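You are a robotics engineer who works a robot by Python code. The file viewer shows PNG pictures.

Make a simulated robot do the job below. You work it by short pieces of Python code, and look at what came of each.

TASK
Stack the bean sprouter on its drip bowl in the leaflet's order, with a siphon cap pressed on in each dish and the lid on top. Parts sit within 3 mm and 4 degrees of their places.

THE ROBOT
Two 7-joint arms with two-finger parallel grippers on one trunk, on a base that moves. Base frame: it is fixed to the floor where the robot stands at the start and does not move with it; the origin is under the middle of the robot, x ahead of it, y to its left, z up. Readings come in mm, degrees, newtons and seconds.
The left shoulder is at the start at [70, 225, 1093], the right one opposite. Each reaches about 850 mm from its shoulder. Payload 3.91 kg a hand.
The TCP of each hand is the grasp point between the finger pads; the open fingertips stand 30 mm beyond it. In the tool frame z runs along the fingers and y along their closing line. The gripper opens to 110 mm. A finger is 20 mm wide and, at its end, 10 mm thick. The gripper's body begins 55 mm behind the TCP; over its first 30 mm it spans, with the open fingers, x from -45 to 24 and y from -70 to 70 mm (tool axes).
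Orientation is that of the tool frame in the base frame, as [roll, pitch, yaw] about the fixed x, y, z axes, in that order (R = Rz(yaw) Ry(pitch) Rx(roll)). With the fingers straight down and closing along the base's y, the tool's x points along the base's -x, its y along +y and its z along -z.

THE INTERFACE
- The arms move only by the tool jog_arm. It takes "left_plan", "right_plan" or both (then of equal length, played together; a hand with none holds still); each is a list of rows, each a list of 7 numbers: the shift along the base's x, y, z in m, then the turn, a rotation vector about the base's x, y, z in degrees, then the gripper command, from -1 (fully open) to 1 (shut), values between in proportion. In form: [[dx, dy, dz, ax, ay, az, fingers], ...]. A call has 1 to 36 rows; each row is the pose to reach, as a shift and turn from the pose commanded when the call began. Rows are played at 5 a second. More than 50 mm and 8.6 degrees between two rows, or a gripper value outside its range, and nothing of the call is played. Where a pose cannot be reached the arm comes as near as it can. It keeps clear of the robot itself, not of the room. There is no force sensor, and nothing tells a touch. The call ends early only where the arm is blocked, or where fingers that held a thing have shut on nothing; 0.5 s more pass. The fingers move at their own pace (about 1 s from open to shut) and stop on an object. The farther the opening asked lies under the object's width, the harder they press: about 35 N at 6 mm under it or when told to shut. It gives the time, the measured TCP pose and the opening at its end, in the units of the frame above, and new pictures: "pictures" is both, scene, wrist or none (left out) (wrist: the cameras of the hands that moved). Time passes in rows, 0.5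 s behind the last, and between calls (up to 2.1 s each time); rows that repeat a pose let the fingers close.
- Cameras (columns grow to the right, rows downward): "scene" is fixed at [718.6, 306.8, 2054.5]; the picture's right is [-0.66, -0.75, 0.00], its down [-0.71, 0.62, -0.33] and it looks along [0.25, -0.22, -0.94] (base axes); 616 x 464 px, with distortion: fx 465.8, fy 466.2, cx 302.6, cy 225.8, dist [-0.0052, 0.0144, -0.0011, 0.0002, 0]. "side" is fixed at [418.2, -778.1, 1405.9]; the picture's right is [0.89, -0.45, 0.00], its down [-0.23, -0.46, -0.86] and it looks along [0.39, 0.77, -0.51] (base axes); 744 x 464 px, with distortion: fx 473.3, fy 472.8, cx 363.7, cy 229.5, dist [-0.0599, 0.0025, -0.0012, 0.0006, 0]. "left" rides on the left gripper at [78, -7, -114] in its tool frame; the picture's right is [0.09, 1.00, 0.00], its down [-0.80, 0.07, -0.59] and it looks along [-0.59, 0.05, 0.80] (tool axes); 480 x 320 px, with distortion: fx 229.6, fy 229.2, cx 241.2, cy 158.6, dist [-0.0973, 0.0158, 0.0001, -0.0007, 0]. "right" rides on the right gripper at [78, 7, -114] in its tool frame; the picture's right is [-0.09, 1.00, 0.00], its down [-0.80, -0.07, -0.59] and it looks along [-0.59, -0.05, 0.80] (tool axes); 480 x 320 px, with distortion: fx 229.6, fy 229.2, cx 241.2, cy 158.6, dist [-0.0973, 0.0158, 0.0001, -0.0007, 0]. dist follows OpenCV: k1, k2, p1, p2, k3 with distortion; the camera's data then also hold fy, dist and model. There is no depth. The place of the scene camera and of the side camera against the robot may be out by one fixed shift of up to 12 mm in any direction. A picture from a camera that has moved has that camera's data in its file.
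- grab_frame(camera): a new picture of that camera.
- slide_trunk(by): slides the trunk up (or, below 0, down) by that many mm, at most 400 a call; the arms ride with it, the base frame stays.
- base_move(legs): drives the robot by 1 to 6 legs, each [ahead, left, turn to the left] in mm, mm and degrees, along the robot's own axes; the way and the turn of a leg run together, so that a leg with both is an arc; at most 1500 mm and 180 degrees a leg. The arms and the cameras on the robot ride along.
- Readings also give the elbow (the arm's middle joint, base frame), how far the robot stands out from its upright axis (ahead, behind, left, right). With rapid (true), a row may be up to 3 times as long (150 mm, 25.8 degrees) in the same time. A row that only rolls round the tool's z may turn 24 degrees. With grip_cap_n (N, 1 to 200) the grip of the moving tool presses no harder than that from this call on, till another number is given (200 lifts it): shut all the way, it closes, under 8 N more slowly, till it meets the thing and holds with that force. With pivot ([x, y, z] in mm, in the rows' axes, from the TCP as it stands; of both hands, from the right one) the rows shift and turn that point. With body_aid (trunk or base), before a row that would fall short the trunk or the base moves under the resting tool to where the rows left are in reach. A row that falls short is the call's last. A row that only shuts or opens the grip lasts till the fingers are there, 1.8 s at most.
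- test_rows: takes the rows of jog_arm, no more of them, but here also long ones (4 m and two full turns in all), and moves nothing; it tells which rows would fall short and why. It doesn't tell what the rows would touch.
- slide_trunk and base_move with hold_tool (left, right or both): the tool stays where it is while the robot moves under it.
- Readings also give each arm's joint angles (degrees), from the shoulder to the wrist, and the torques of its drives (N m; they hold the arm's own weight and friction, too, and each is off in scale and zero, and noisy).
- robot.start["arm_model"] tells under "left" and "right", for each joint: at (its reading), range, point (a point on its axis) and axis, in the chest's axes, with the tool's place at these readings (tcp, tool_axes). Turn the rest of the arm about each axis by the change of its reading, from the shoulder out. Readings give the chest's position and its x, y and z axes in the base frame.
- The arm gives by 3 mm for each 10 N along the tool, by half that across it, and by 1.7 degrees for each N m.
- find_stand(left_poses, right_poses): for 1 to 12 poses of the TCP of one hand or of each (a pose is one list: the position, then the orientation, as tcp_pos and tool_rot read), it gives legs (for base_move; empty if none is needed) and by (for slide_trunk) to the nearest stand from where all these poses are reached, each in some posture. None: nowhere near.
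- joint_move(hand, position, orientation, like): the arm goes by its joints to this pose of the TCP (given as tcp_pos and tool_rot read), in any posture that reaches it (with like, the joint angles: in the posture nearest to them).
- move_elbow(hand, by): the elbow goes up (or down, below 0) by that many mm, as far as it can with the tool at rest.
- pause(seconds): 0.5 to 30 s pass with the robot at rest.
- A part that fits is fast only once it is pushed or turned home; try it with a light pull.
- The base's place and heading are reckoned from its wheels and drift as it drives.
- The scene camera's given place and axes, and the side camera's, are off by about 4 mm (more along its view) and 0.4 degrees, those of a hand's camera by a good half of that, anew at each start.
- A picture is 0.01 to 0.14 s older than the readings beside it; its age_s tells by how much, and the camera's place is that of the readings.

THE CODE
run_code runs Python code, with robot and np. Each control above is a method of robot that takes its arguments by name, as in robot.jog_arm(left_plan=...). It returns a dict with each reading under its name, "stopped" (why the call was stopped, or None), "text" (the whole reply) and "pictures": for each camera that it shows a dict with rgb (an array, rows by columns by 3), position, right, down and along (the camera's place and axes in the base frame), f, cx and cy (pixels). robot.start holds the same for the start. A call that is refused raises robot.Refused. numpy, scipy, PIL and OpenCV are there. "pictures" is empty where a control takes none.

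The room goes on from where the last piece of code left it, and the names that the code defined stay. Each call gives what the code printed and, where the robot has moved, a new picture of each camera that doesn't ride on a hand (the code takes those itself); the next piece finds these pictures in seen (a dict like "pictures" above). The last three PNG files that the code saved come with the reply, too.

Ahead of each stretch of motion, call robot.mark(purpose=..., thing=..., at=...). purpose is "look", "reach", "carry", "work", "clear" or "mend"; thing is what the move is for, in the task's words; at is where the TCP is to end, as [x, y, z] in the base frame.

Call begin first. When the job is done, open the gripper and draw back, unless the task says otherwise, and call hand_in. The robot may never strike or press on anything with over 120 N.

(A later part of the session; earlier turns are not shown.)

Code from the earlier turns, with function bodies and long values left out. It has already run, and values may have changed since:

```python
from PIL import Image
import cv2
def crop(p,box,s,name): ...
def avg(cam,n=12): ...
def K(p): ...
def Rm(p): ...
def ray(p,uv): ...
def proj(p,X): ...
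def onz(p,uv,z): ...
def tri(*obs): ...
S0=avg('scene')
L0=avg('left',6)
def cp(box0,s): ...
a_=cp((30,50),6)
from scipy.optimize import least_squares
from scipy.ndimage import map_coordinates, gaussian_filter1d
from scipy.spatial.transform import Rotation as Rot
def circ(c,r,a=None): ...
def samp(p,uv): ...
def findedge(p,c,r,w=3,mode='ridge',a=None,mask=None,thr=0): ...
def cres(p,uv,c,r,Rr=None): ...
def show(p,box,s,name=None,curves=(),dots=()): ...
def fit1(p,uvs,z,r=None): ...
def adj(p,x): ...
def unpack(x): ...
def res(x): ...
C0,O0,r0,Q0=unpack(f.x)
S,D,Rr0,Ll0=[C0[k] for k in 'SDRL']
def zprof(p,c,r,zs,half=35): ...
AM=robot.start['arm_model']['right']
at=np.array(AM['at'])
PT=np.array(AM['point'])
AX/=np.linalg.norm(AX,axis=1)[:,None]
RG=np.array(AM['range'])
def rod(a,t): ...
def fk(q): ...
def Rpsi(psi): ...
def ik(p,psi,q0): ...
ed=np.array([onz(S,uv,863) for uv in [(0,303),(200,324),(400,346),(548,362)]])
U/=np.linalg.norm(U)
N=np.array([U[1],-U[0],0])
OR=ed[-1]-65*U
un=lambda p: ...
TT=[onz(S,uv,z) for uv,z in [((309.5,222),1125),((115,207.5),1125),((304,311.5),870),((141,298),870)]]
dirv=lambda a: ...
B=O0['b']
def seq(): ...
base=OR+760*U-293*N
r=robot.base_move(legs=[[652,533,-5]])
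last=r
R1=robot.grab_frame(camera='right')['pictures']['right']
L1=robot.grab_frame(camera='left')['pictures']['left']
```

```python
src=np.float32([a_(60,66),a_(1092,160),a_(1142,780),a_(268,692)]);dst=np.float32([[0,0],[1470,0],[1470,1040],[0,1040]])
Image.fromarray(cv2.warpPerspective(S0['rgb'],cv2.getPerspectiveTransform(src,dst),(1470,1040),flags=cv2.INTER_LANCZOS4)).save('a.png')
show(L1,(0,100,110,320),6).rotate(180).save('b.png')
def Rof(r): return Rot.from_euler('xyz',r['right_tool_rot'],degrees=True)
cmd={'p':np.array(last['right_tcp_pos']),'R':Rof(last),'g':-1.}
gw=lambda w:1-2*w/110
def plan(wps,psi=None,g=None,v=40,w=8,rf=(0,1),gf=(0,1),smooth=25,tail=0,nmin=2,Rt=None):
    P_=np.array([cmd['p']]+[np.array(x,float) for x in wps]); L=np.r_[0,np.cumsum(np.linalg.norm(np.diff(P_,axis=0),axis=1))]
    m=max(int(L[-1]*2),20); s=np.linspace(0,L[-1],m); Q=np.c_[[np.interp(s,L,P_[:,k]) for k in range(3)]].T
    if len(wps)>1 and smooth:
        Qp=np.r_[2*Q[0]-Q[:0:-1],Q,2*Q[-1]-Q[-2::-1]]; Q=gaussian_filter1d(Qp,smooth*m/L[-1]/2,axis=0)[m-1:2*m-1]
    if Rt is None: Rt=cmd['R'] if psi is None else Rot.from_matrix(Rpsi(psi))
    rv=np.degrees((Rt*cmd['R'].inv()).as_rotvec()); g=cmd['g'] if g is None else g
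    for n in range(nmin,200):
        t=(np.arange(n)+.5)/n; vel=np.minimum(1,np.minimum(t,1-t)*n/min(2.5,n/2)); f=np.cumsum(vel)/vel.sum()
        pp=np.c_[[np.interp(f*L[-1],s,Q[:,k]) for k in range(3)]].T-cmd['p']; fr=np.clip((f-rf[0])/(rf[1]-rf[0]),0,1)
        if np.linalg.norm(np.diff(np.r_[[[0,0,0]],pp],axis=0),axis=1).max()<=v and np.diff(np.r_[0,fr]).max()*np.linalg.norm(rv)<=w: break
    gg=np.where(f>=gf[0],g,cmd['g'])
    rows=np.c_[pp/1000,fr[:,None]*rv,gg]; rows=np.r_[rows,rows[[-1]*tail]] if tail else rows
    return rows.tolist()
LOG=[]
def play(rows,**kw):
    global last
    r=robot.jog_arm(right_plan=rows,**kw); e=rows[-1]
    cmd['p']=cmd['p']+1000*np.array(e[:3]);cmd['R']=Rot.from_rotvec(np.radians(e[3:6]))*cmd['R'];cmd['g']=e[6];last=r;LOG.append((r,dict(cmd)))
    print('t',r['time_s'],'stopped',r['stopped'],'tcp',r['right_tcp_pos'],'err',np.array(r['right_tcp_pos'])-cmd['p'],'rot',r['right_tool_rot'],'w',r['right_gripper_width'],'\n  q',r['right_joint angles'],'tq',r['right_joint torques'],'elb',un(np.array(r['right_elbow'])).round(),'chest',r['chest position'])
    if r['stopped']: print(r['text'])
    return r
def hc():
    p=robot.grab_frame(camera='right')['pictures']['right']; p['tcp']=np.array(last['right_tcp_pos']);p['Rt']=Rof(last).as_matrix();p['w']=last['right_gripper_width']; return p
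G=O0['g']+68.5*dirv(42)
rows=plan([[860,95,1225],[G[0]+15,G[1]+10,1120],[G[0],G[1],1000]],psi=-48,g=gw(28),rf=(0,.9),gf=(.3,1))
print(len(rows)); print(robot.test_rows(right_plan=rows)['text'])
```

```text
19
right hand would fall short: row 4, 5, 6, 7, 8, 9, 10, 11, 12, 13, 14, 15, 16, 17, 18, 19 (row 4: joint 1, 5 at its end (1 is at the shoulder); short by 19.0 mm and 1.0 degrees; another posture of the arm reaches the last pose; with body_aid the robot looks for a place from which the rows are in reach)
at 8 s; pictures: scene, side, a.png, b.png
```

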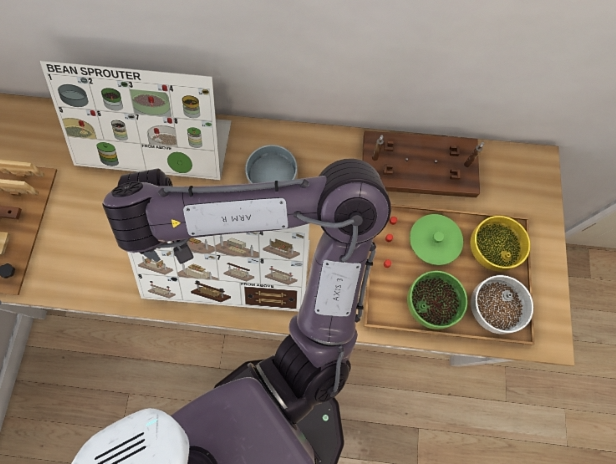

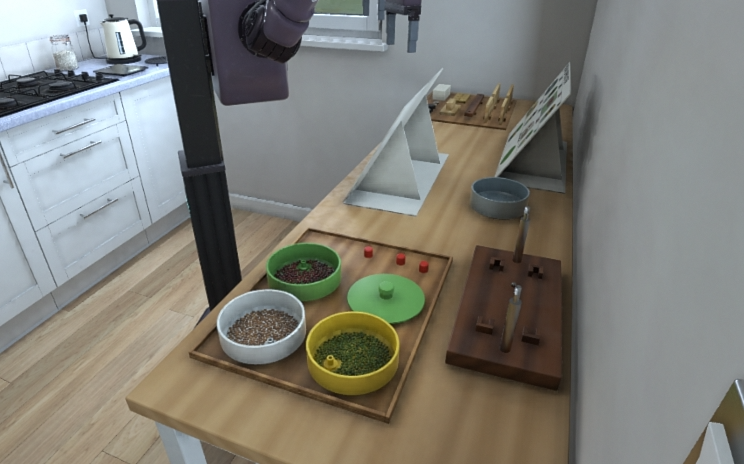

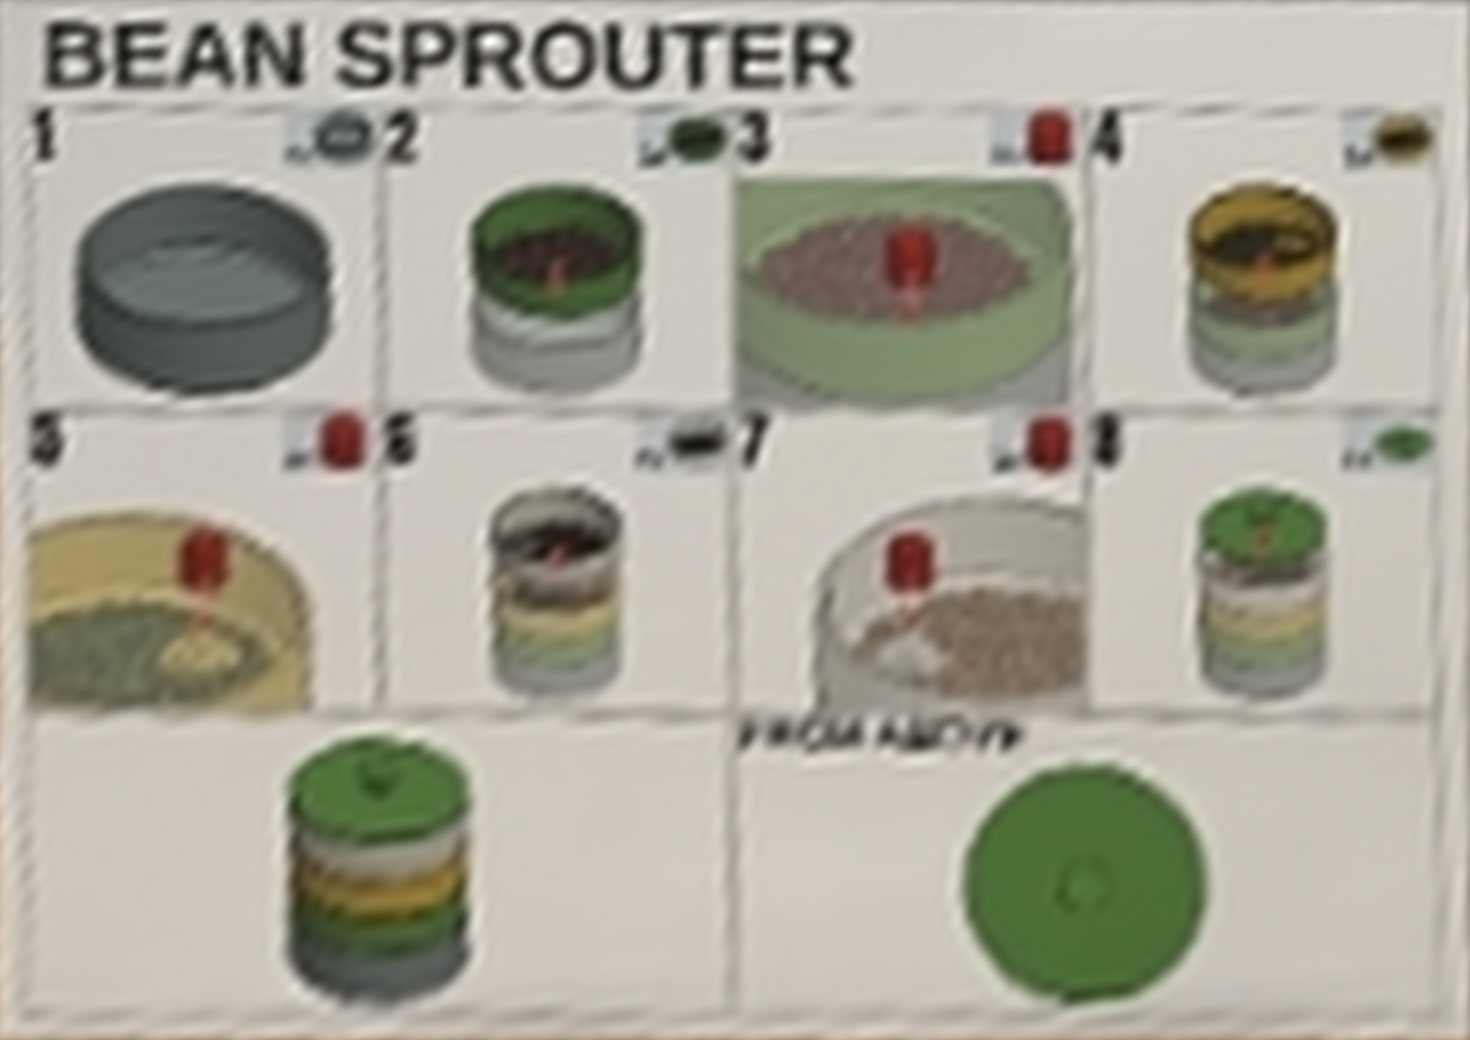

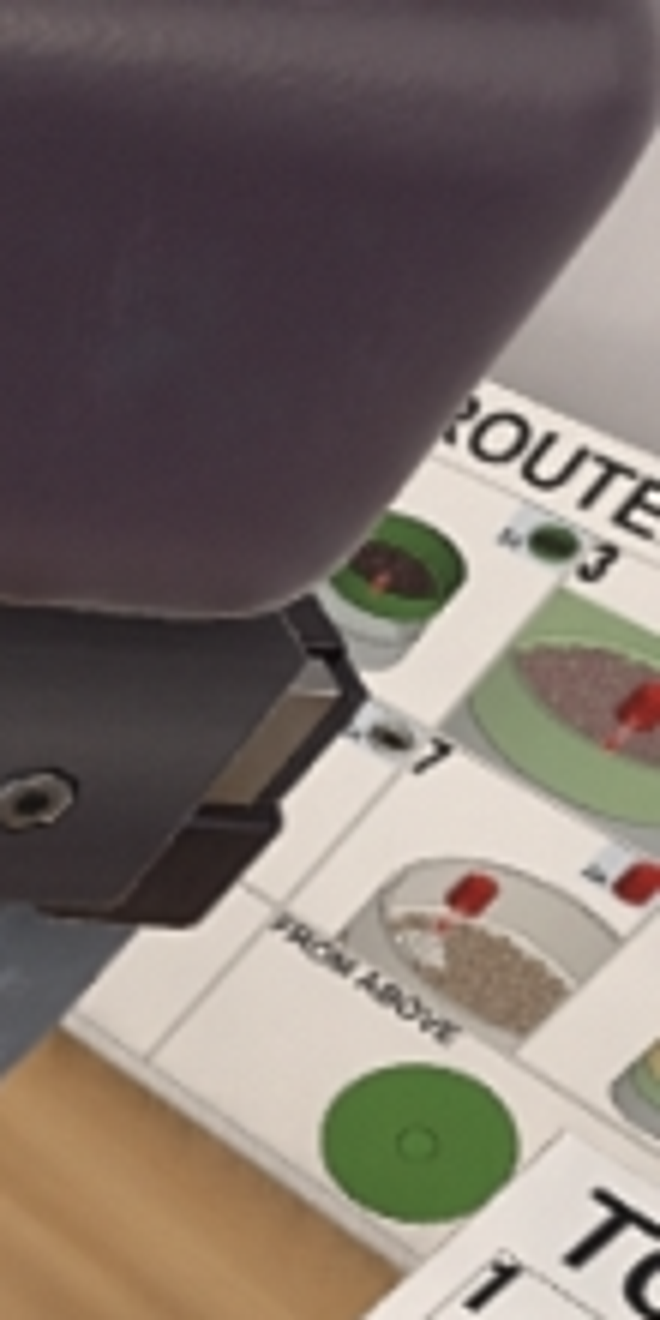

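```python
for wps in ([[1110,120,1215],[1040,-50,1180],[860,-100,1060],[G[0],G[1],980]],[[1080,120,1205],[980,-30,1170],[840,-70,1050],[G[0],G[1],980]]):
    rows=plan(wps,psi=-48,g=gw(28),rf=(0,.9),gf=(.3,1),smooth=60)
    print(len(rows)); print(robot.test_rows(right_plan=rows))
# whole job, long rows
def longtest(lst):
    rows=[]
    for p,psi in lst: rows.append([*((np.array(p)-cmd['p'])/1000),*np.degrees((Rot.from_matrix(Rpsi(psi))*cmd['R'].inv()).as_rotvec()),0.5])
    return robot.test_rows(right_plan=[[float(v) for v in r] for r in rows])['text']
pre=[([1110,120,1215],-15),([1040,-50,1180],-25),([860,-100,1060],-40)]
sq=seq();up=np.array([0,0,60])
for i in range(0,14,2):
    (n,p,a),(m,q,b)=sq[i:i+2]
    print(n,longtest(pre+[(p+up,a),(p,a),(p+up,a),([950,-110,q[2]+30],(a+b)/2),(q+up/2,b),(q,b),(q+up,b)]))
```

```text
23
{'stopped': None, 'text': 'right hand would fall short: row 6, 7, 8, 9, 10, 11, 12, 13, 14, 15, 16, 17, 18, 19, 20, 21, 22, 23 (row 6: joint 3, 5 at its end (1 is at the shoulder); short by 31.0 mm and 2.0 degrees; another posture of the arm reaches the last pose; with body_aid the robot looks for a place from which the rows are in reach)', 'right hand would fall short': 'row 6, 7, 8, 9, 10, 11, 12, 13, 14, 15, 16, 17, 18, 19, 20, 21, 22, 23 (row 6: joint 3, 5 at its end (1 is at the shoulder); short by 31.0 mm and 2.0 degrees; another posture of the arm reaches the last pose; with body_aid the robot looks for a place from which the rows are in reach)', 'pictures': {}}
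21
{'stopped': None, 'text': 'right hand would fall short: row 5, 6, 7, 8, 9, 10, 11, 12, 13, 14, 15, 16, 17, 18, 19, 20, 21 (row 5: joint 3, 5 at its end (1 is at the shoulder); short by 6.0 mm and 0.0 degrees; another posture of the arm reaches the last pose; with body_aid the robot looks for a place from which the rows are in reach)', 'right hand would fall short': 'row 5, 6, 7, 8, 9, 10, 11, 12, 13, 14, 15, 16, 17, 18, 19, 20, 21 (row 5: joint 3, 5 at its end (1 is at the shoulder); short by 6.0 mm and 0.0 degrees; another posture of the arm reaches the last pose; with body_aid the robot looks for a place from which the rows are in reach)', 'pictures': {}}
g right hand would fall short: row 1, 2, 3, 4, 5, 6, 7, 8 (row 1: joint 3, 5 at its end (1 is at the shoulder); short by 31.0 mm and 2.0 degrees; another posture of the arm reaches the last pose; with body_aid the robot looks for a place from which the rows are in reach)
c1 right hand would fall short: row 1, 2, 3, 4, 5, 6, 7, 8 (row 1: joint 3, 5 at its end (1 is at the shoulder); short by 31.0 mm and 2.0 degrees; another posture of the arm reaches the last pose; with body_aid the robot looks for a place from which the rows are in reach)
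y right hand would fall short: row 1, 2, 3, 4, 5, 6, 7, 8 (row 1: joint 3, 5 at its end (1 is at the shoulder); short by 31.0 mm and 2.0 degrees; another posture of the arm reaches the last pose; with body_aid the robot looks for a place from which the rows are in reach)
c2 right hand would fall short: row 1, 2, 3, 4, 5, 6, 7, 8 (row 1: joint 3, 5 at its end (1 is at the shoulder); short by 31.0 mm and 2.0 degrees; another posture of the arm reaches the last pose; with body_aid the robot looks for a place from which the rows are in reach)
w right hand would fall short: row 1, 2, 3, 4, 5, 6, 7, 8 (row 1: joint 3, 5 at its end (1 is at the shoulder); short by 31.0 mm and 2.0 degrees; another posture of the arm reaches the last pose; with body_aid the robot looks for a place from which the rows are in reach)
c3 right hand would fall short: row 1, 2, 3, 4, 5, 6, 7, 8 (row 1: joint 3, 5 at its end (1 is at the shoulder); short by 31.0 mm and 2.0 degrees; another posture of the arm reaches the last pose; with body_aid the robot looks for a place from which the rows are in reach)
lid right hand would fall short: row 1, 2, 3, 4, 5, 6, 7, 8 (row 1: joint 3, 5 at its end (1 is at the shoulder); short by 31.0 mm and 2.0 degrees; another posture of the arm reaches the last pose; with body_aid the robot looks for a place from which the rows are in reach)
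at 8 s; pictures: scene, side
```

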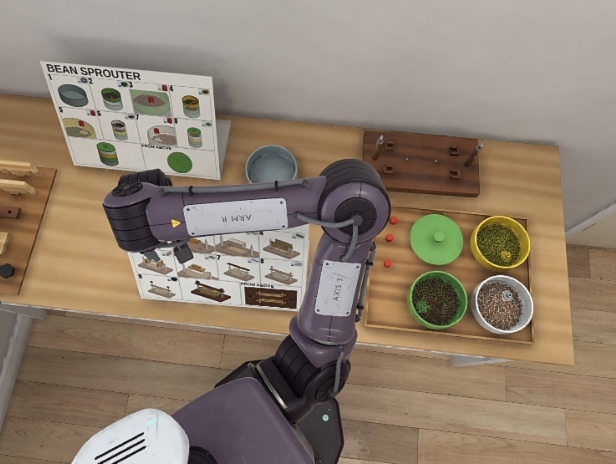

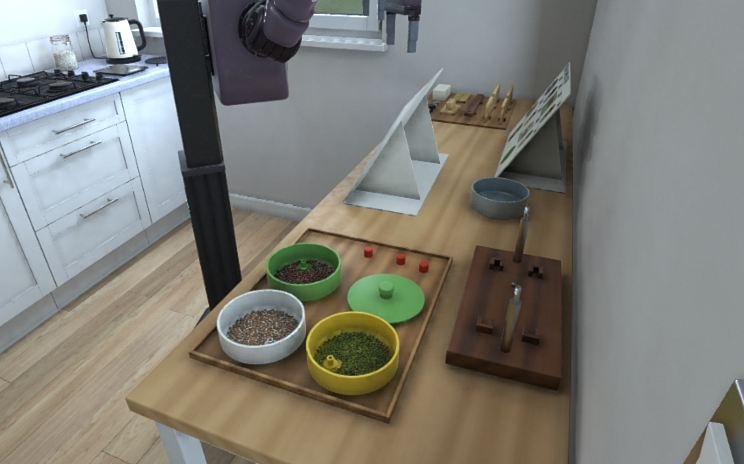

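```python
CH=np.array(last['chest position']);RC=np.array(last['chest axes']).T
def ikw(p,psi,q0,dz=0): return ik(RC.T@(np.array(p)-CH-[0,0,dz]),psi+4.5,q0)
rng=np.random.default_rng(0)
for n,p,psi in [sq[0],sq[1],sq[4],sq[7],sq[8],sq[9],sq[13],('lidup',B+[0,0,200],10),('mid',np.array([1000,-80,1080]),0)]:
    sol=[]
    for i in range(30):
        q,e=ikw(p,psi,rng.uniform(RG[:,0],RG[:,1]))
        if e<1: sol.append(np.r_[q,un(RC@fk(q)[2][3]+CH)])
    sol=np.array(sorted(sol,key=lambda s:s[0])); print(n); print(sol[::max(1,len(sol)//7)].round().astype(int))
for wps in ([[1180,190,1205],[1190,60,1110],[1090,-70,1050],[880,-100,1020],[G[0],G[1],980]],[[1160,190,1195],[1150,60,1120],[1060,-60,1050],[880,-90,1020],[G[0],G[1],980]]):
    rows=plan(wps,psi=-48,g=gw(28),rf=(0,.9),gf=(.3,1),smooth=50)
    print(len(rows)); print(robot.test_rows(right_plan=rows)['text'])
```

```text
g
[[ -30  134  -83  123   25    8  144  553  148 1430]
 [  17  134  -97  123  -12    9  128  445   31 1449]
 [  58  141 -106  121  -46    3  114  374  -79 1375]
 [  63  142 -107  121  -51    2  112  369  -92 1359]
 [  83  147 -108  119  -69   -6  106  358 -134 1284]
 [ 105   39  107  120   61   -2  159  650  215 1315]
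 [ 108   40  106  120   59   -1  158  644  213 1326]
 [ 130   44  102  122   41    5  151  599  185 1391]
 [ 165   47   92  123   14    9  139  519  115 1447]
 [ 170   47   91  123    9   10  138  506  102 1451]
 [ 170   47   91  123    9   10  138  506  102 1451]
 [ 170   47   91  123    9   10  138  506  102 1451]]
gp
[[ -50  141    8   91  -36   30   88  650  187 1399]
 [ -49  147    1   92  -26   32   95  673  178 1413]
 [  84   63  -91   80  -84   -1   61  570  207 1247]
 [  87  -15   95   80   84   -1  159  897   94 1247]
 [  87  -15   95   80   84   -1  159  897   94 1247]
 [ 111   -6  129   88   54   22  143  861  114 1358]
 [ 122    4  147   91   30   31  129  809  132 1407]
 [ 122    4  147   91   30   31  129  809  132 1407]]
y
[[ -66   64   70   46  -84   -9   67  381   35 1210]
 [ -15  112  -87   69   16   42  147  461  132 1351]
 [   0   36   92   69   -7 -105  -39  514   50 1031]
 [   3   39  100   65  -39 -106  -15  512   64 1041]
 [   4   41  103   62  -51 -107   -5  507   71 1048]
 [  50  111 -103   63  -47   33   99  395   63 1317]
 [ 101   68  110   56   67   20 -172  508  182 1273]
 [ 114  116 -110   46  -84   -9   67  381   35 1210]
 [ 130   69  103   63   47   33  172  492  167 1316]
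 [ 170   68   92   69   11   42  143  456  127 1353]]
c2p
[[ -66  137   29   58  -59   37   92  654  210 1339]
 [ -58  146    2   67  -29   48  115  684  194 1378]
 [  41   17   29   68  -19 -113  -29  717  131 1060]
 [  45   16   38   63  -44 -115  -11  732  139 1073]
 [  95   50 -106   45  -84   11   72  639  219 1275]
 [ 112   14  138   62   48   42  172  776  177 1357]
 [ 112   14  138   62   48   42  172  776  177 1357]
 [ 116   17  147   66   33   47  161  760  177 1374]]
w
[[ -11   18   98   93   21 -113  -62  535  -46  988]
 [  -9   18  100   93   15 -113  -58  540  -41  987]
 [  -8   18  101   93   12 -112  -56  543  -38  987]
 [  -4   19  106   93   -4 -112  -46  553  -21  985]
 [   2   22  114   92  -28 -113  -31  562    8  991]
 [   2   22  114   92  -28 -114  -31  562    9  991]
 [   5   24  117   91  -40 -115  -23  562   24  996]
 [   5   24  117   91  -40 -115  -23  562   24  996]
 [   5   24  117   91  -40 -115  -23  562   24  996]
 [  25  126 -115   93   -5   29  128  416   34 1407]
 [  50  133 -115   91  -33   25  110  380  -35 1379]
 [  77  140 -111   87  -61   12   93  356  -95 1307]
 [  81  141 -109   86  -66    8   91  355 -103 1290]]
wp
[[ -40  128   19   90  -61   28   42  576  178 1394]
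 [ -35  144   -3   95  -35   37   56  628  154 1448]
 [ -35  147   -7   95  -29   39   59  642  149 1456]
 [ -35  145   -5   95  -32   38   58  636  151 1453]
 [ 101  -11   99   85   84   11  121  882  107 1314]
 [ 116   66 -121   85  -84   11   31  547  195 1315]
 [ 120   -5  125   91   57   30  108  840  107 1405]
 [ 136    9  147   96   22   40   89  759  116 1463]]
lp
[[ -64  130   53   62  -84   22   83  623  207 1343]
 [ -45  147    5   75  -42   49  110  666  169 1428]
 [ 116   50 -127   62  -84   22   83  623  207 1343]
 [ 116   50 -127   62  -84   22   83  623  207 1343]
 [ 125    7  136   74   49   46  172  789  137 1419]
 [ 125    7  136   74   49   46  172  789  137 1419]
 [ 125    7  136   74   49   46  172  789  137 1419]
 [ 125   45 -146   66  -72   34   90  633  197 1376]]
lidup
[[ -54  135   41   61  -84   32   82  634  195 1380]
 [ -41  147    8   72  -53   51  103  660  162 1440]
 [ -41  147    8   72  -53   51  103  660  162 1440]
 [ -41  147    8   72  -53   51  103  660  162 1440]
 [ -41  147    8   72  -53   51  103  660  162 1440]
 [ -41  147    8   72  -53   51  103  660  162 1440]
 [ 126   45 -139   61  -84   32   82  634  195 1380]
 [ 128   44 -143   62  -81   34   84  635  192 1387]
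 [ 131    8  137   73   49   53  172  775  125 1444]
 [ 131    8  137   74   48   53  171  774  125 1445]
 [ 136   11  147   77   28   57  158  749  122 1462]
 [ 136   11  147   77   28   57  158  749  122 1462]]
mid
[[ -13  147  -36  103  -25   44  113  575   88 1498]
 [ -13  147  -36  103  -25   44  113  575   88 1498]
 [  -6  136  -29  100  -46   39  102  523   93 1470]
 [  -2  129  -24   99  -58   35   96  496   99 1445]
 [   3  121  -20   96  -71   29   91  470  106 1411]
 [   6  115  -17   95  -78   24   88  458  111 1386]
 [   8  112  -15   94  -82   21   86  452  114 1372]
 [   9  110  -14   93  -84   20   86  449  116 1363]
 [   9  110  -14   93  -84   20   86  449  116 1363]
 [ 110    5   93   93   84   20  166  810  156 1362]
 [ 170   37  147  102  -33   42  109  554   90 1490]]
25
right hand would fall short: row 14, 15, 16, 17, 18, 19, 20, 21, 22, 23, 24, 25 (row 14: joint 3, 5 at its end (1 is at the shoulder); short by 25.0 mm and 1.0 degrees; another posture of the arm reaches the last pose; with body_aid the robot looks for a place from which the rows are in reach)
24
right hand would fall short: row 11, 12, 13, 14, 15, 16, 17, 18, 19, 20, 21, 22, 23, 24 (row 11: joint 3, 5 at its end (1 is at the shoulder); short by 15.0 mm and 1.0 degrees; another posture of the arm reaches the last pose; with body_aid the robot looks for a place from which the rows are in reach)
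at 8 s; pictures: scene, side
```

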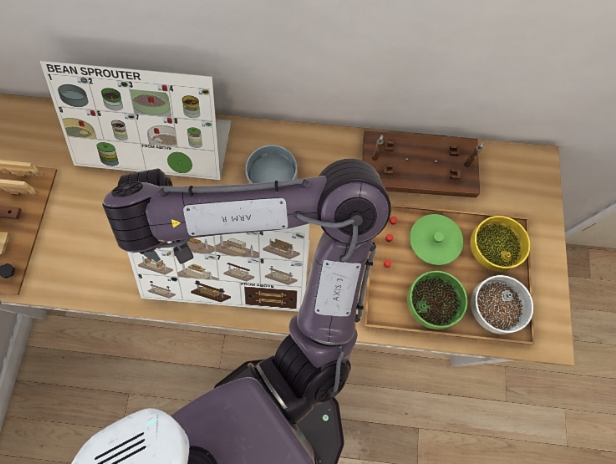

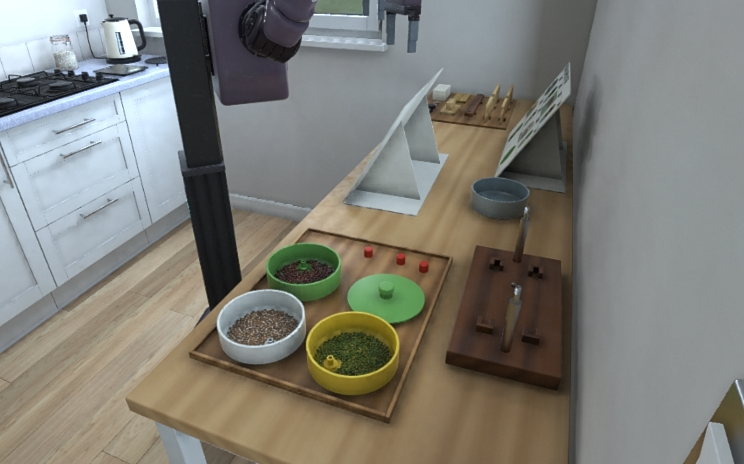

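```python
def lt(lst,dz=0):
    t=longtest([(np.array(p,float)-[0,0,dz],a) for p,a in lst]); return t[:170]
for dz in (0,40,70):
    print('dz',dz)
    pre=[([1180,190,1205],-5),([1180,60,1090],-15),([1090,-70,990],-25),([880,-100,980],-40)]
    for i in range(0,14,2):
        (n,p,a),(m,q,b)=sq[i:i+2]
        print(n,lt(pre+[(p+up,a),(p,a),(p+up,a),([850,-130,990],a*.6+b*.4),([1010,-60,q[2]+20],a*.2+b*.8),(q+up/3,b),(q,b),(q+up,b),([1010,-60,q[2]+20],0),([850,-130,990],-30),(Q0['cap1']+[0,0,18],-30)],dz))
```

```text
dz 0
g right hand would fall short: row 4, 5, 6, 7, 8, 9, 13, 14, 15 (row 4: joint 3, 5 at its end (1 is at the shoulder); short by 157.0 mm and 11.0 degrees; another posture of
c1 right hand would fall short: row 4, 5, 6, 7, 8, 9, 13, 14, 15 (row 4: joint 3, 5 at its end (1 is at the shoulder); short by 157.0 mm and 11.0 degrees; another posture of
y right hand would fall short: row 4, 5, 6, 7, 8, 9, 10, 13, 14, 15 (row 4: joint 3, 5 at its end (1 is at the shoulder); short by 157.0 mm and 11.0 degrees; another postur
c2 right hand would fall short: row 4, 5, 6, 7, 8, 9, 13, 14, 15 (row 4: joint 3, 5 at its end (1 is at the shoulder); short by 157.0 mm and 11.0 degrees; another posture of
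w right hand would fall short: row 4, 5, 6, 7, 8, 9, 10, 13, 14, 15 (row 4: joint 3, 5 at its end (1 is at the shoulder); short by 157.0 mm and 11.0 degrees; another postur
c3 right hand would fall short: row 4, 5, 6, 7, 8, 9, 10, 13, 14, 15 (row 4: joint 3, 5 at its end (1 is at the shoulder); short by 157.0 mm and 11.0 degrees; another postur
lid right hand would fall short: row 4, 5, 6, 7, 8, 9, 10, 13, 14, 15 (row 4: joint 3, 5 at its end (1 is at the shoulder); short by 157.0 mm and 11.0 degrees; another postur
dz 40
g every row is in reach
c1 every row is in reach
y right hand would fall short: row 10 (row 10: joint 5 at its end (1 is at the shoulder); short by 147.0 mm and 21.0 degrees; another posture of the arm reaches the last po
c2 every row is in reach
w every row is in reach
c3 every row is in reach
lid every row is in reach
dz 70
g every row is in reach
c1 every row is in reach
y every row is in reach
c2 every row is in reach
w every row is in reach
c3 right hand would fall short: row 10 (row 10: joint 5 at its end (1 is at the shoulder); short by 219.0 mm and 7.0 degrees; another posture of the arm reaches the last pos
lid every row is in reach
at 8 s; pictures: scene, side
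```

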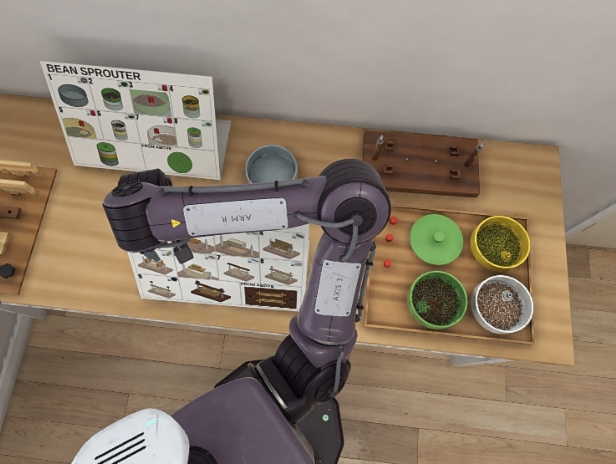

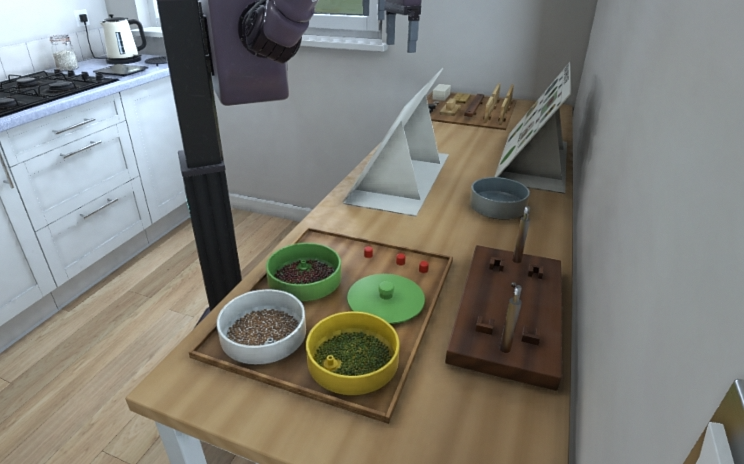

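```python
for j4 in (50,65,80,95,110):
    for j3 in (-110,-120,-130,-140):
        def r(x):
            t,Rr,ps=fk([100,90,j3,j4,x[0],x[1],100]); return (RC@Rr)[:2,2]
        f=least_squares(r,[-80,0]); t=RC@fk([100,90,j3,j4,*f.x,100])[0]+CH
        print(j4,j3,f.x.round(),t.round(),un(t).round())
for zc in (950,970):
    pre=[([1180,190,1205],-5),([1180,60,1090],-15),([1090,-70,zc+20],-25),([1000,-90,zc],-32),([880,-100,zc],-40)]
    for i in range(0,14,2):
        (n,p,a),(m,q,b)=sq[i:i+2]
        print(n,lt(pre+[(p+up,a),(p,a),(p+up,a),([850,-130,990],a*.6+b*.4),([1010,-60,q[2]+20],a*.2+b*.8),(q+up/3,b),(q,b),(q+up,b),([1010,-60,q[2]+20],0),([850,-130,990],-30),(Q0['cap1']+[0,0,18],-30)],0))
```

```text
50 -110 [-82.   6.] [ 917. -243.  959.] [433. 422. 959.]
50 -120 [-74.  13.] [ 901. -248.  923.] [418. 416. 923.]
50 -130 [-66.  19.] [ 880. -253.  889.] [399. 405. 889.]
50 -140 [-57.  24.] [ 855. -258.  860.] [377. 391. 860.]
65 -110 [-81.   4.] [ 968. -185.  951.] [510. 414. 951.]
65 -120 [-72.   8.] [ 954. -189.  906.] [496. 407. 906.]
65 -130 [-62.  12.] [ 932. -192.  865.] [478. 395. 865.]
65 -140 [-53.  16.] [ 904. -194.  827.] [456. 378. 827.]
80 -110 [-80.   2.] [1003. -116.  946.] [582. 386. 946.]
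80 -120 [-70.   3.] [ 989. -117.  896.] [571. 377. 896.]
80 -130 [-60.   5.] [ 966. -117.  849.] [554. 363. 849.]
80 -140 [-50.   6.] [ 937. -116.  807.] [532. 342. 807.]
95 -110 [-80.  -1.] [1017.  -39.  945.] [644. 339. 945.]
95 -120 [-70.  -2.] [1004.  -37.  893.] [636. 328. 893.]
95 -130 [-60.  -2.] [981. -34. 845.] [621. 311. 845.]
95 -140 [-50.  -3.] [951. -31. 801.] [601. 288. 801.]
110 -110 [-81.  -3.] [1011.   39.  947.] [692. 278. 947.]
110 -120 [-71.  -7.] [997.  44. 897.] [685. 264. 897.]
110 -130 [-61. -10.] [974.  50. 852.] [672. 245. 852.]
110 -140 [-52. -13.] [945.  56. 810.] [654. 221. 810.]
g right hand would fall short: row 6 (row 6: joint 2 at its end (1 is at the shoulder); short by 9.0 mm and 0.0 degrees; another posture of the arm reaches the last pose; w
c1 right hand would fall short: row 11 (row 11: joint 5 at its end (1 is at the shoulder); short by 157.0 mm and 7.0 degrees; another posture of the arm reaches the last pos
y every row is in reach
c2 every row is in reach
w every row is in reach
c3 every row is in reach
lid every row is in reach
g right hand would fall short: row 4, 5, 6, 7, 8, 9, 10, 14, 15, 16 (row 4: joint 3, 5 at its end (1 is at the shoulder); short by 27.0 mm and 2.0 degrees; another posture 
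c1 right hand would fall short: row 4, 5, 6, 7, 8, 9, 10, 14, 15, 16 (row 4: joint 3, 5 at its end (1 is at the shoulder); short by 27.0 mm and 2.0 degrees; another posture 
y right hand would fall short: row 4, 5, 6, 7, 8, 9, 10, 11, 14, 15, 16 (row 4: joint 3, 5 at its end (1 is at the shoulder); short by 27.0 mm and 2.0 degrees; another post
c2 right hand would fall short: row 4, 5, 6, 7, 8, 9, 10, 14, 15, 16 (row 4: joint 3, 5 at its end (1 is at the shoulder); short by 27.0 mm and 2.0 degrees; another posture 
w right hand would fall short: row 4, 5, 6, 7, 8, 9, 10, 11, 14, 15, 16 (row 4: joint 3, 5 at its end (1 is at the shoulder); short by 27.0 mm and 2.0 degrees; another post
c3 right hand would fall short: row 4, 5, 6, 7, 8, 9, 10, 11, 14, 15, 16 (row 4: joint 3, 5 at its end (1 is at the shoulder); short by 27.0 mm and 2.0 degrees; another post
lid right hand would fall short: row 4, 5, 6, 7, 8, 9, 10, 11, 14, 15, 16 (row 4: joint 3, 5 at its end (1 is at the shoulder); short by 27.0 mm and 2.0 degrees; another post
at 8 s; pictures: scene, side
```

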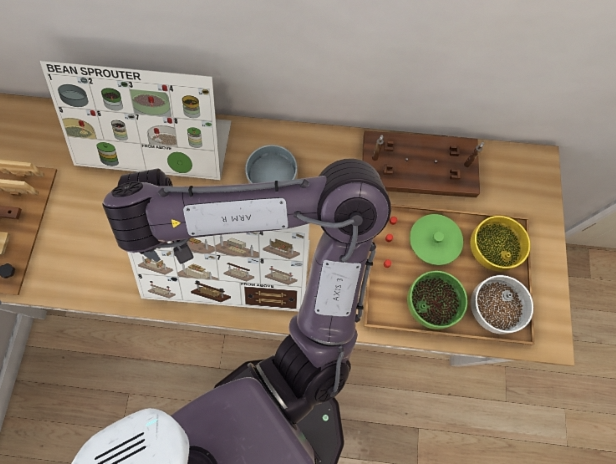

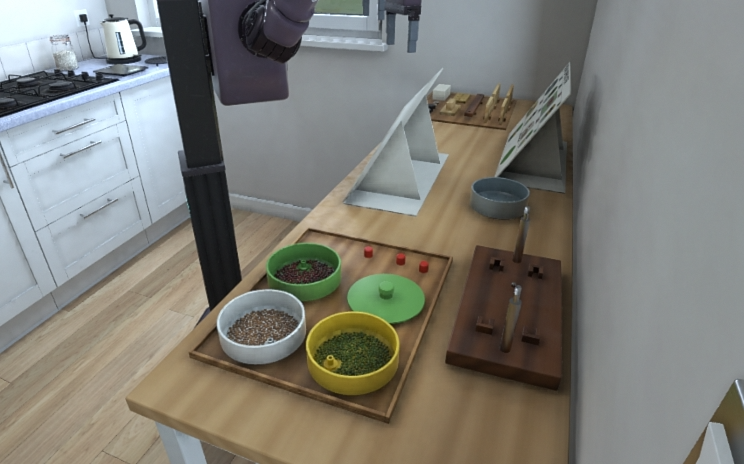

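```python
robot.mark(purpose='reach',thing='green dish',at=[float(v) for v in (G+[0,0,4])])
last=robot.slide_trunk(by=70); print(last['right_tcp_pos'],last['right_tool_rot'],last['chest position'])
cmd={'p':np.array(last['right_tcp_pos']),'R':Rof(last),'g':-1.}
CH=np.array(last['chest position']);RC=np.array(last['chest axes']).T
for wps in ([[1165,170,1260],[1160,30,1100],[1030,-70,1005],[870,-90,995],[G[0],G[1],985]],):
    rows=plan(wps,psi=-48,g=gw(28),rf=(0,.9),gf=(.3,1),smooth=50)
    print(len(rows)); print(robot.test_rows(right_plan=rows)['text'])
R1a=R1
e=findedge(R1,B,68.5,4,a=np.arange(150,370,5),mask=lambda u:u[:,0]+u[:,1]<255); print(fit1(R1,e,910,68.5))
show(R1,(70,80,170,170),8,'a.png',[circ(B,68.5)],[e])
```

```text
[1084.0, 304.6, 1303.2] [180.0, -0.3, 175.6] [693.8, 506.8, 1333.9]
26
every row is in reach
(array([1203.56,   -0.53,  910.  ]), 68.5)
at 9 s; pictures: scene, side, a.png
```

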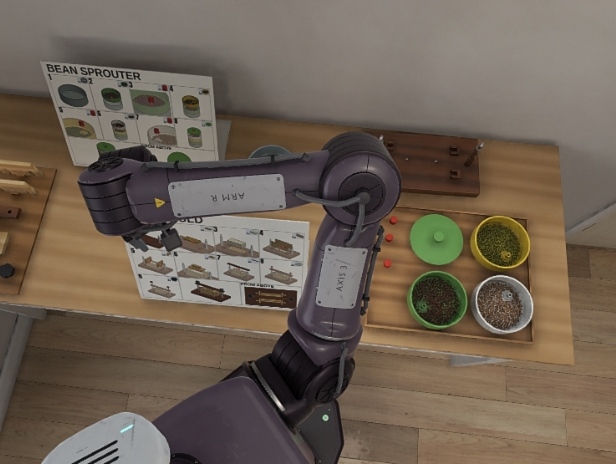

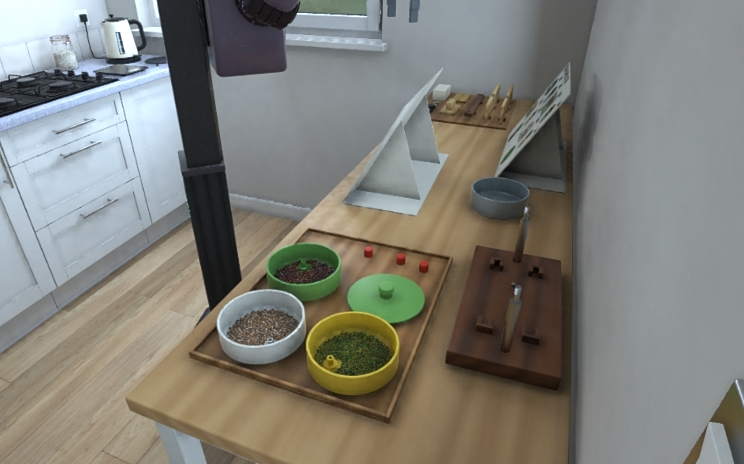

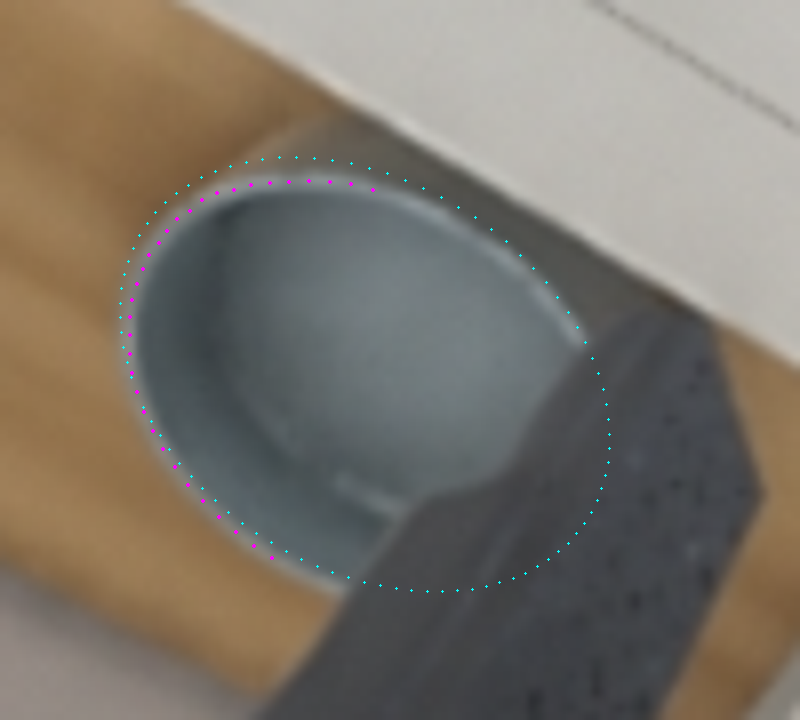

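```python
def go(wps,psi=None,**k):
    ex={a:k.pop(a) for a in('grip_cap_n',) if a in k}
    rows=plan(wps,psi,**k); t=robot.test_rows(right_plan=rows)['text']
    assert t.startswith('every'),t
    r=play(rows,**ex); assert not r['stopped']; return r
go([[1165,170,1260],[1155,15,1085]],-15,smooth=50)
H1=hc()
go([[1030,-75,1005],[870,-90,995],[G[0]+4,G[1],985]],-48,g=gw(28),rf=(0,.9),gf=(.3,1),smooth=50)
H2=hc()
show(H1,(0,0,480,200),3,'a.png',[circ(B,68.5)]);show(H2,(0,0,480,200),3,'b.png',[circ(O0['g'],68.5),Q0['cap1'],Q0['gs']])
```

```text
t 12.4 stopped None tcp [1155.1, 12.8, 1085.5] err [ 0.1 -2.2  0.5] rot [180.0, -0.1, 165.1] w 110.0 
  q [123.4, 59.3, -137.0, 81.5, -75.1, 18.7, 118.3] tq [13.32, -4.67, 7.49, -3.1, 0.17, 0.03, -0.07] elb [ 569.  199. 1410.] chest [692.7, 505.1, 1332.5]
t 16.6 stopped None tcp [703.4, -31.6, 984.4] err [-2.07  0.13 -0.6 ] rot [-179.9, 0.1, 131.9] w 27.5 
  q [73.4, 145.5, -107.9, 121.4, -59.4, -2.0, 106.8] tq [-6.96, 5.01, 6.74, -0.23, 0.06, -0.01, -0.01] elb [ 359. -119. 1394.] chest [691.0, 503.9, 1332.8]
at 17 s; pictures: scene, side, a.png, b.png
```

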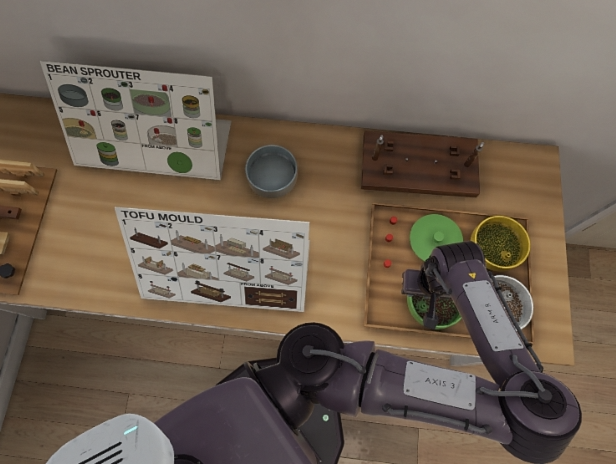

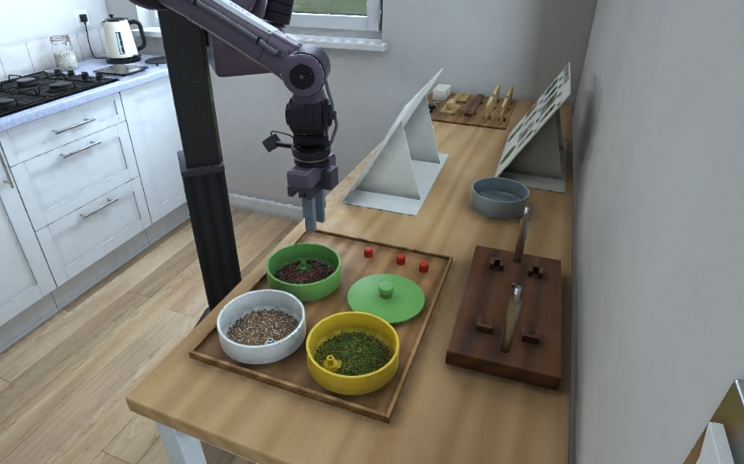

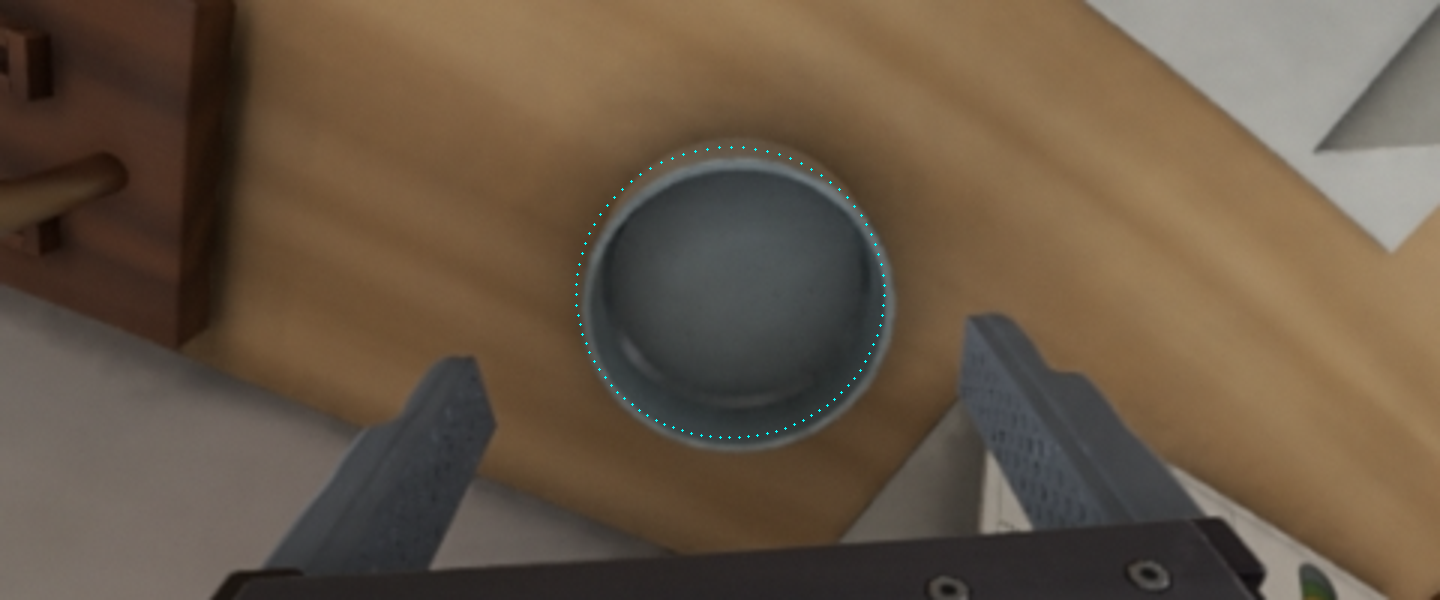

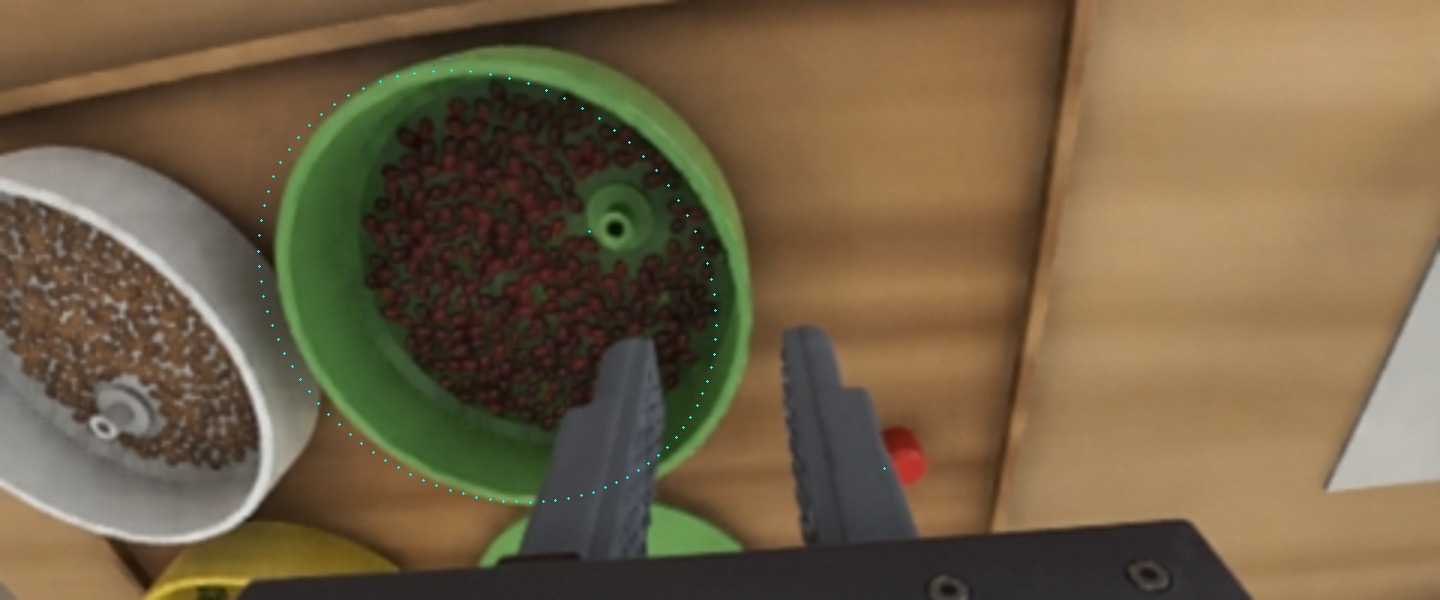

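```python
def totool(p):
    q=dict(p); q['position']=p['Rt'].T@(p['position']-p['tcp'])
    for k in('right','down','along'): q[k]=p['Rt'].T@p[k]
    return q
for p in(H1,H2): t=totool(p); print(t['position'],np.round(Rm(t)*100,2).ravel())
def fmask(p):
    t=totool(p); w=p['w']/2; m=np.ones((320,480),np.uint8)
    for sg in(1,-1):
        c=[[x,sg*y,z] for x in(-12,12) for y,z in((w-2,32),(w+12,32),(w+18,10),(w+20,-55),(w-2,-55))]
        cv2.fillConvexPoly(m,cv2.convexHull(proj(t,c).round().astype(np.int32)),0)
    cv2.fillConvexPoly(m,np.array([[0,192],[480,166],[480,320],[0,320]]),0)
    return lambda u:m[np.clip(u[:,1].round().astype(int),0,319),np.clip(u[:,0].round().astype(int),0,479)]>0
def fitrim(p,c,r=68.5,fixz=False,ws=(5,2.5,2),a=None,mode='ridge'):
    c=np.array(c,float)
    for w in ws:
        e=findedge(p,c,r,w,mode,mask=fmask(p) if 'w' in p else None,a=np.arange(0,360,2) if a is None else a)
        f=least_squares(lambda x:np.r_[cres(p,e,x,r),(x[2]-c[2])*(100 if fixz else 0)],c,loss='cauchy',f_scale=.4 if w<3 else 1.5); c=f.x
    return c,e,np.median(abs(f.fun))
cb,eb,s=fitrim(H1,B+[7,2,0]);print(cb,s)
cg,eg,s=fitrim(H2,O0['g']+[6,6,0]);print(cg,s)
cw,ew,s=fitrim(H2,O0['w']+[6,6,0]);print(cw,s)
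def tips(w): return [[x,sg*w/2,z] for x in(-10,10) for sg in(1,-1) for z in(30,25,20,10,0,-10,-20)]
show(H2,(80,0,320,190),6,'a.png',[circ(cg,68.5),np.array(tips(H2['w']))@H2['Rt'].T+H2['tcp']],[eg])
a=show(totool(H1),(110,95,190,190),9,None,[tips(110)]);b=show(totool(H1),(300,95,380,190),9,None,[tips(110)])
Image.fromarray(np.hstack([a,b])).save('b.png')
```

```text
[  77.01    7.09 -114.97] [ -8.65  99.62  -0.14 -80.12  -7.04 -59.43 -59.21  -5.03  80.43]
[  78.37    8.36 -115.45] [ -8.87  99.61   0.02 -80.08  -7.12 -59.47 -59.24  -5.29  80.39]
[1205.19    1.77  908.82] 0.10030917668178345
[655.79 -72.91 909.67] 0.3416274727140661
[ 540.17 -185.4   909.3 ] 0.18895773328092544
at 17 s; pictures: a.png, b.png
```

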